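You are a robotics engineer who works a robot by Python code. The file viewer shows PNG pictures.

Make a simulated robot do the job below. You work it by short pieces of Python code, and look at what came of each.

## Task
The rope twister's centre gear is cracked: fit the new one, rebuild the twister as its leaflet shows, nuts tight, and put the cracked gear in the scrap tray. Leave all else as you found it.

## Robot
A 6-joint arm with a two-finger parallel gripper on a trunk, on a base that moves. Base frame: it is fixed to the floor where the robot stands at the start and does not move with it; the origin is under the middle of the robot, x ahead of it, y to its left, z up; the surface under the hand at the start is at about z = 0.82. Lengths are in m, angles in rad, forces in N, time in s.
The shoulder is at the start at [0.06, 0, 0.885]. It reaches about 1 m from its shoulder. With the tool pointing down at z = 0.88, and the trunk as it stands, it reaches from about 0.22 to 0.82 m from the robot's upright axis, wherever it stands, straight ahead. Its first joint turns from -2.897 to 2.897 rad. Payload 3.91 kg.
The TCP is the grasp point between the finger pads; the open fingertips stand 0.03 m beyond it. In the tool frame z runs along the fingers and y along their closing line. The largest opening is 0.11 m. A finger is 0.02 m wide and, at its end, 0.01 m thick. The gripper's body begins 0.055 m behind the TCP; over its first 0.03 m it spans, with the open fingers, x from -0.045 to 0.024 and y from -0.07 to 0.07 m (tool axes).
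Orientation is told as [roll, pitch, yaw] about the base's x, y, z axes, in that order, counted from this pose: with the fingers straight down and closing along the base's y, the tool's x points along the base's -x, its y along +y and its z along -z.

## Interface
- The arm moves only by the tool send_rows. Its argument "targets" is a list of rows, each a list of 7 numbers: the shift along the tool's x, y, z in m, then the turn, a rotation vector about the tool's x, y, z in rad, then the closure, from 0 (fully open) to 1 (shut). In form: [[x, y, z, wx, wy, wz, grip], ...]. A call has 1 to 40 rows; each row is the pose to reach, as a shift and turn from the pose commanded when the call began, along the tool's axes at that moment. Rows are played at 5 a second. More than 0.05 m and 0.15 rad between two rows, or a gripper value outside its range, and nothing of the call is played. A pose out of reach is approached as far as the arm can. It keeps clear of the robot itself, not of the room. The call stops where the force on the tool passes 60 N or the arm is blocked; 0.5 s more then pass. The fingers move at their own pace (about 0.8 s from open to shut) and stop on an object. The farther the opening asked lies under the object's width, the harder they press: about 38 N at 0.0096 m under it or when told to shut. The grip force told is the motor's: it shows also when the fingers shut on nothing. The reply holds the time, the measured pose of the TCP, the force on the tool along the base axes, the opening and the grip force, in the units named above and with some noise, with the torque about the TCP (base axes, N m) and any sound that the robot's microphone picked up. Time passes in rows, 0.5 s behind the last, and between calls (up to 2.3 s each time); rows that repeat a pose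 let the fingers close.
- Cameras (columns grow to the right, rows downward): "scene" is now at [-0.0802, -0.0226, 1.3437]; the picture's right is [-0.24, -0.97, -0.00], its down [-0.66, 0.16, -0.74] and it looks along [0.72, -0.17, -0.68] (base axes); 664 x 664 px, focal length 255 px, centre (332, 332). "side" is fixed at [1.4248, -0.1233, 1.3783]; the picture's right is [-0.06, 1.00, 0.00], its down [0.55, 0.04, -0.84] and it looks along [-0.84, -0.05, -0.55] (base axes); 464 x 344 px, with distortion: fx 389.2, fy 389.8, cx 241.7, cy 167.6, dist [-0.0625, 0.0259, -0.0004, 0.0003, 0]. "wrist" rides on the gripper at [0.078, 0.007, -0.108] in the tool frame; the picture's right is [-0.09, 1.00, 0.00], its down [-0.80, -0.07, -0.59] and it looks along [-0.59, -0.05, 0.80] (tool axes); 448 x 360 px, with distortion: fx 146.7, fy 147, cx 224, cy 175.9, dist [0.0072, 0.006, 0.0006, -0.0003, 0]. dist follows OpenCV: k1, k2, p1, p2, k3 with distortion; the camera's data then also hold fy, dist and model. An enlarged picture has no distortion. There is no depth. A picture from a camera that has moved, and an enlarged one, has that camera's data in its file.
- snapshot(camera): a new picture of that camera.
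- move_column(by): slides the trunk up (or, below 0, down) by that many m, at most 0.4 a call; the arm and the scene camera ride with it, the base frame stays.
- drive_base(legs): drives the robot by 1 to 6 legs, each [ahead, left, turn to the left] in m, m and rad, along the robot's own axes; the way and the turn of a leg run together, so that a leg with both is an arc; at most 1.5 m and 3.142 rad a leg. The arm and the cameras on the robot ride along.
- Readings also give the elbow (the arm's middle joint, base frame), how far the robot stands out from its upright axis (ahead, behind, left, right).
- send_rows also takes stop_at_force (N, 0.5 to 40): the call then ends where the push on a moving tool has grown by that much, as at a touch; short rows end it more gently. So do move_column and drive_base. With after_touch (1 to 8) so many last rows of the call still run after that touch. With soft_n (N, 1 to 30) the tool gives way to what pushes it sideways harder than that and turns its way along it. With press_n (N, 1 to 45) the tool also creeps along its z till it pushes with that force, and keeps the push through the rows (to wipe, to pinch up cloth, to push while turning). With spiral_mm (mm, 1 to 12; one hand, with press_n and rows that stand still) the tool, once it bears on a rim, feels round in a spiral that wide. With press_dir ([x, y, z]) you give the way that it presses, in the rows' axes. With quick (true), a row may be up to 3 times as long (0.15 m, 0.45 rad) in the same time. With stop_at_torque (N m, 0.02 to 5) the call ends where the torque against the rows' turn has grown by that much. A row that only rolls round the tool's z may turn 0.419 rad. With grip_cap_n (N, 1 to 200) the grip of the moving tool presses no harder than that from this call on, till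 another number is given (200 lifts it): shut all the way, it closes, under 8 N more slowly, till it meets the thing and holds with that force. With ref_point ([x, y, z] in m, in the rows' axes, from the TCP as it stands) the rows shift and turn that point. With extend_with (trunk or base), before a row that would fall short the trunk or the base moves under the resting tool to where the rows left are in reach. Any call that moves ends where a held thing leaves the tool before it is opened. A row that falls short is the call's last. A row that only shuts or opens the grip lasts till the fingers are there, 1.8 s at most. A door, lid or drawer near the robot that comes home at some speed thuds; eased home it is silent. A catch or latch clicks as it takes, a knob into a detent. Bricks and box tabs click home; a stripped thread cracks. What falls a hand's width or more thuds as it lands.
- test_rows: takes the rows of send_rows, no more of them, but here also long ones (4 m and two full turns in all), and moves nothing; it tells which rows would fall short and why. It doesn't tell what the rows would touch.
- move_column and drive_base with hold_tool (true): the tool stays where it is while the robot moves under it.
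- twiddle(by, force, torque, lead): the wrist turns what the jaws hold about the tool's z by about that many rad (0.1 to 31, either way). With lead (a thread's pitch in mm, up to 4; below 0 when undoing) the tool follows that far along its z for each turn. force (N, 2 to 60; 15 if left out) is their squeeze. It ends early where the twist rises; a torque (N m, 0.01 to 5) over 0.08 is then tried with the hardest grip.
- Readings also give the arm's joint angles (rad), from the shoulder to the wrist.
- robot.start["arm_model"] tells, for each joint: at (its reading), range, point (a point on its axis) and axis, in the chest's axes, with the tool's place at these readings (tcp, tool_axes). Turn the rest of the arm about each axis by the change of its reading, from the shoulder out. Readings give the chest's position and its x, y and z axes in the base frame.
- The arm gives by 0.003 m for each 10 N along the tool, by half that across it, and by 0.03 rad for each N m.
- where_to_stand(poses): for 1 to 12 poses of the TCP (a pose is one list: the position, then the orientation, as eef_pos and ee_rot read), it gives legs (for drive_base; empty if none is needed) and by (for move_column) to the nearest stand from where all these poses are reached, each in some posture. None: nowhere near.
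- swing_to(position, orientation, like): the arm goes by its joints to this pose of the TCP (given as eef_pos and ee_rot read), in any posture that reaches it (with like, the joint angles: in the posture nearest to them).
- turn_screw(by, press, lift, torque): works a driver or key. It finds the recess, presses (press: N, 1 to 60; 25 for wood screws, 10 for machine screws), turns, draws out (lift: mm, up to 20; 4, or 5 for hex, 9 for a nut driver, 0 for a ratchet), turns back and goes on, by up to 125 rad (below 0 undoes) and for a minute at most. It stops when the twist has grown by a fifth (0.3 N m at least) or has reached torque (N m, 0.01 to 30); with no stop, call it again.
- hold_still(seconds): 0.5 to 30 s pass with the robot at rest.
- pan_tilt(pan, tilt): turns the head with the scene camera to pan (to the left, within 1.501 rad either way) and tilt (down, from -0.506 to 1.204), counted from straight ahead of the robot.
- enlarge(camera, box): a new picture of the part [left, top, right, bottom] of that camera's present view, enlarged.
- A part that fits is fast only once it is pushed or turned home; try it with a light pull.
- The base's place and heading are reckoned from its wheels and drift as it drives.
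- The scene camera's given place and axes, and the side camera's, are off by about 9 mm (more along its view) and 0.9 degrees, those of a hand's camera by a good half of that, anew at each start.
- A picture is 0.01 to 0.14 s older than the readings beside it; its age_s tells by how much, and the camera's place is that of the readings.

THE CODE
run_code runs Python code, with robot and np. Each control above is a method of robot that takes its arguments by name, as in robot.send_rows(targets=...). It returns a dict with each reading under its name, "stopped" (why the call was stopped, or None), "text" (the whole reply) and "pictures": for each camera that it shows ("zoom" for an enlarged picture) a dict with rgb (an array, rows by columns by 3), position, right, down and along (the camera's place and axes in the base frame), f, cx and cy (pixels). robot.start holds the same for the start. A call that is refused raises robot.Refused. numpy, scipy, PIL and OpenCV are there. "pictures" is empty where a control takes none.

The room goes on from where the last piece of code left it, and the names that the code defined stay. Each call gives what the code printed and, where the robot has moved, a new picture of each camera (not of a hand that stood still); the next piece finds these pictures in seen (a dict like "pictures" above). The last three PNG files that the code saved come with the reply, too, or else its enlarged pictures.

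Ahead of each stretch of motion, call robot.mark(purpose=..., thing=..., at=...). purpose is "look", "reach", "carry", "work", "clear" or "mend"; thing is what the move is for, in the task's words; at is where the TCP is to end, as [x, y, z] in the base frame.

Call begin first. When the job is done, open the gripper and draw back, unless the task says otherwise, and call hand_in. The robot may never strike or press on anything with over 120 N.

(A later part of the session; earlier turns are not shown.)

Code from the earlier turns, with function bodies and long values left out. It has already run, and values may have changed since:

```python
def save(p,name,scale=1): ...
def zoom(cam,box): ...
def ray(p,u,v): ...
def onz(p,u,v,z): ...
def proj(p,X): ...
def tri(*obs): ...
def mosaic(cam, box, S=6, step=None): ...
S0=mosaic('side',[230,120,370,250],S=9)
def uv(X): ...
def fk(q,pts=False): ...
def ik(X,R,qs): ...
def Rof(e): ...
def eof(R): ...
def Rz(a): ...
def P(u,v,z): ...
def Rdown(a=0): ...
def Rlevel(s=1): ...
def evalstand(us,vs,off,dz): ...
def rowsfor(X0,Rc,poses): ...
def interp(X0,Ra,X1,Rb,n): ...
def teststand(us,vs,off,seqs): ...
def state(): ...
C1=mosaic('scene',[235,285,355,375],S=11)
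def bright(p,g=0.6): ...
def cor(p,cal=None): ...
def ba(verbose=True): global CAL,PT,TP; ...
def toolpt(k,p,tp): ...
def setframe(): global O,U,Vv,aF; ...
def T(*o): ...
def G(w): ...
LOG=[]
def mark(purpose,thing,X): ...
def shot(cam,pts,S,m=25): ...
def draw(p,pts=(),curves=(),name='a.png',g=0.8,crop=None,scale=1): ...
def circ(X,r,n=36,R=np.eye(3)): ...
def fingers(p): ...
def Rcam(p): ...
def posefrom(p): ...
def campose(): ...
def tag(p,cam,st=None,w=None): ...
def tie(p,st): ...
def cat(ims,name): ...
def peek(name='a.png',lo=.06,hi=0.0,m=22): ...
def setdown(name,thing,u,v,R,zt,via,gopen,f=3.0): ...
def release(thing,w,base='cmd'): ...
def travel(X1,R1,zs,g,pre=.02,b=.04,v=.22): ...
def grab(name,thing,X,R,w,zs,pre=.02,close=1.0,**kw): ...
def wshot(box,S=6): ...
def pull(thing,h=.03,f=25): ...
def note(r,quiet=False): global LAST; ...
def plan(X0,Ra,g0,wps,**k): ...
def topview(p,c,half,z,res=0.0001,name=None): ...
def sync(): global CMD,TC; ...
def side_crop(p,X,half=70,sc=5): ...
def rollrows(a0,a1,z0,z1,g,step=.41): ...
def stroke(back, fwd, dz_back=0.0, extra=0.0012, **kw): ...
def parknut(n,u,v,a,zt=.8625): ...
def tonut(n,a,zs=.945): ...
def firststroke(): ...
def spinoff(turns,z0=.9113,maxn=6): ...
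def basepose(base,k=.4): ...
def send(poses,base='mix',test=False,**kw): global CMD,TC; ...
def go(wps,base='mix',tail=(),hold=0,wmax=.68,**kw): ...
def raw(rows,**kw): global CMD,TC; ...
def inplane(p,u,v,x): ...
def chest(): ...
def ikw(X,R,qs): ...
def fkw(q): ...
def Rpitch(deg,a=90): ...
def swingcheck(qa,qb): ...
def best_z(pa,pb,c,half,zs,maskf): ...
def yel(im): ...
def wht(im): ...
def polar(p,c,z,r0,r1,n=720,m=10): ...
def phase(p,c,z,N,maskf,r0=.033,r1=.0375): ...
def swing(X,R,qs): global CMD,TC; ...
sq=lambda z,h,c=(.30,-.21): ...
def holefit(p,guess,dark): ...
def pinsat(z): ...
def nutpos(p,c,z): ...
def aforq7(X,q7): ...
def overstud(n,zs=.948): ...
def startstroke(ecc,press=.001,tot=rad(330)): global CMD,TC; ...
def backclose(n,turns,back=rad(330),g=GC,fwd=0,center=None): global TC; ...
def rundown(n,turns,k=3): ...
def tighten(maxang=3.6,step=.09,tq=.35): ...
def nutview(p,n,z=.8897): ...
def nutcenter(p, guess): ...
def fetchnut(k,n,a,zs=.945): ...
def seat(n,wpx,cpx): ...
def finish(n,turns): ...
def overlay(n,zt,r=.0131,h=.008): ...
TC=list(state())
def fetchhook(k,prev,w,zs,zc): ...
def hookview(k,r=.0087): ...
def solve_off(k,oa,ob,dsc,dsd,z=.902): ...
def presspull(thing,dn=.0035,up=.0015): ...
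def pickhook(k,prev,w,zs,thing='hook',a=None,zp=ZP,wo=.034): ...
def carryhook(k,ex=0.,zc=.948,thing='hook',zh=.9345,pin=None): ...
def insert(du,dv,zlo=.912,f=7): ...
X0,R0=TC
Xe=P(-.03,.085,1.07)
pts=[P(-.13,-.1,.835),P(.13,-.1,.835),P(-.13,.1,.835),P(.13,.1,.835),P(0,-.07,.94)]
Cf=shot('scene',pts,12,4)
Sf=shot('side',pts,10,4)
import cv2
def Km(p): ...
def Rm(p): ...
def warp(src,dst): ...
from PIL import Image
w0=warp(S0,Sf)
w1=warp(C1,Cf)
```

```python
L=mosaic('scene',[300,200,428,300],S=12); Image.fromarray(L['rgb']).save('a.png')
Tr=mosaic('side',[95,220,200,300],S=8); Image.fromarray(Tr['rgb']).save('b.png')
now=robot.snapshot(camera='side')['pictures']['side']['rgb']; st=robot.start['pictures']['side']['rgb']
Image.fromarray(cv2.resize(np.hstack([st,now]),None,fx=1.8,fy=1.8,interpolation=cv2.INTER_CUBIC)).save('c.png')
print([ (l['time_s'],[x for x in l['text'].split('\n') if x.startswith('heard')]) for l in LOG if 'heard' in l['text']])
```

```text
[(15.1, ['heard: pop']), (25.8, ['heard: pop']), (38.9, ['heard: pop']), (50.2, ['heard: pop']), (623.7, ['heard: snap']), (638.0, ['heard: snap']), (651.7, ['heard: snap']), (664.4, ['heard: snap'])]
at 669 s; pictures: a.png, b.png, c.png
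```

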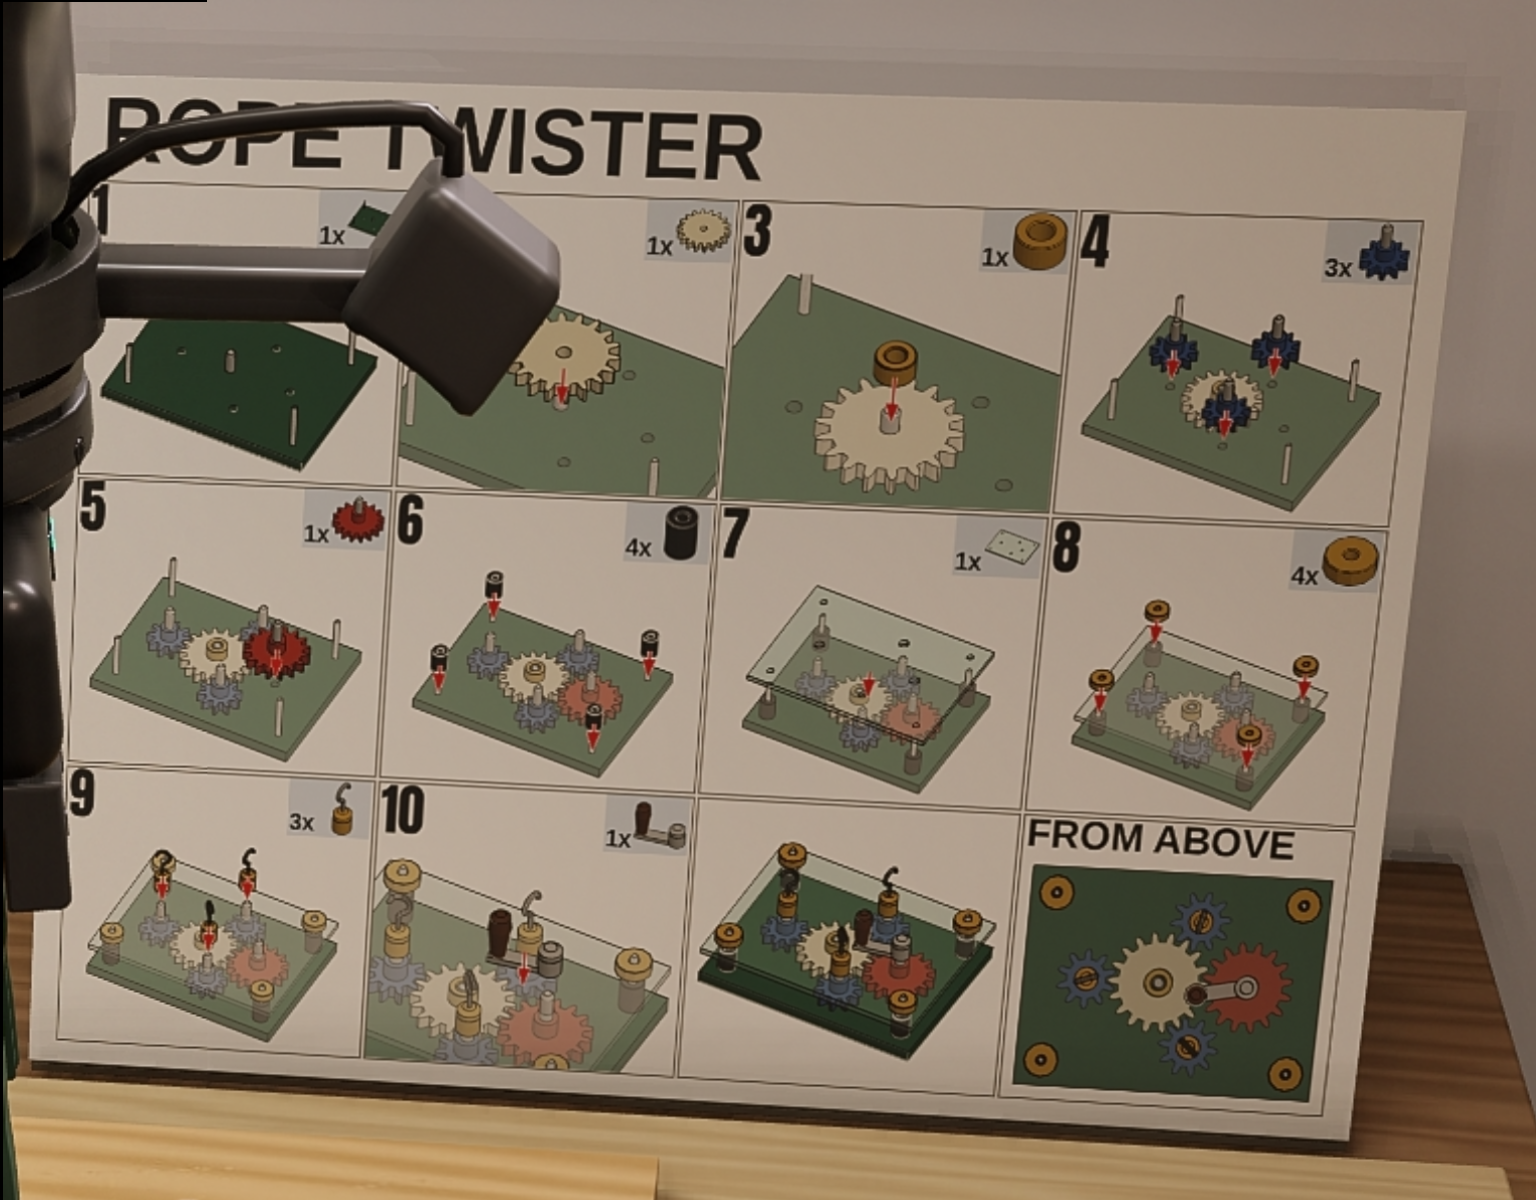

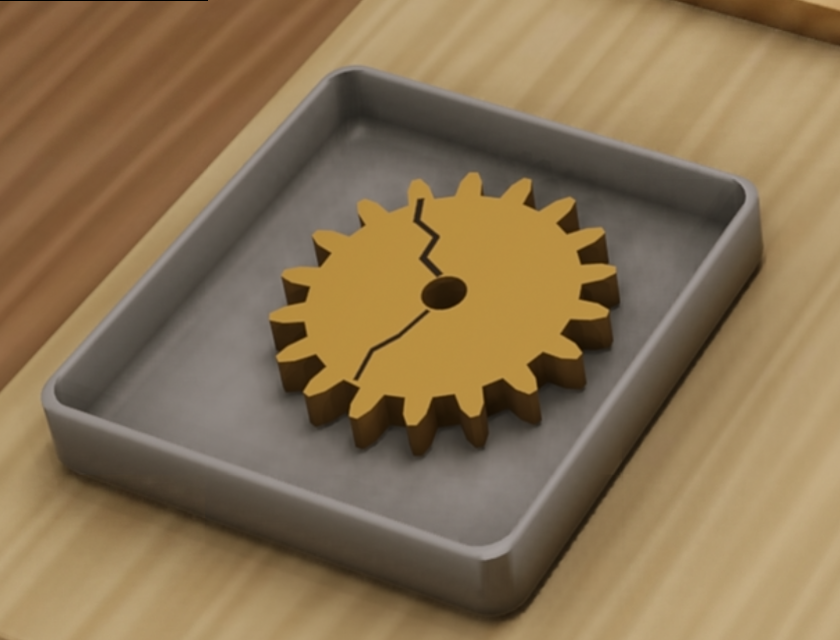

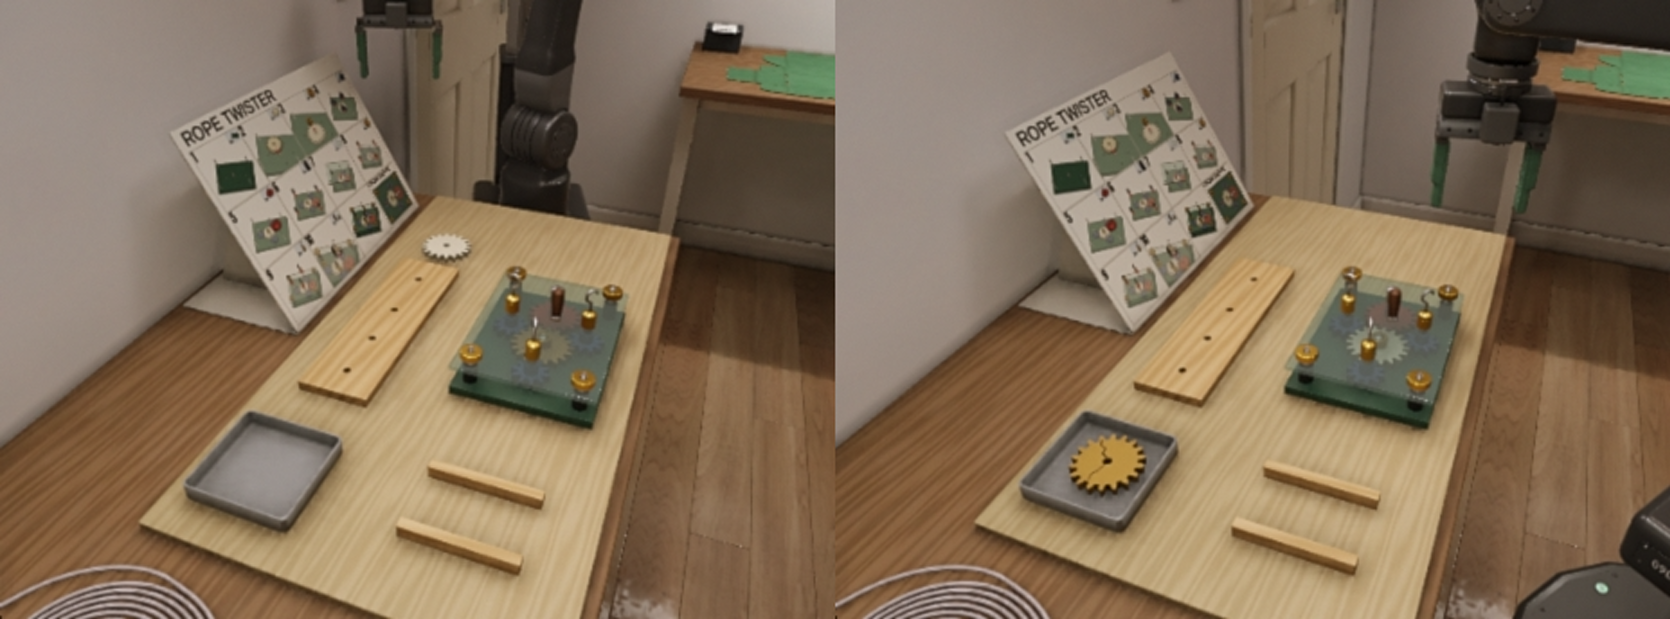

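Request:
hand_in()

```text
Handed in.
```

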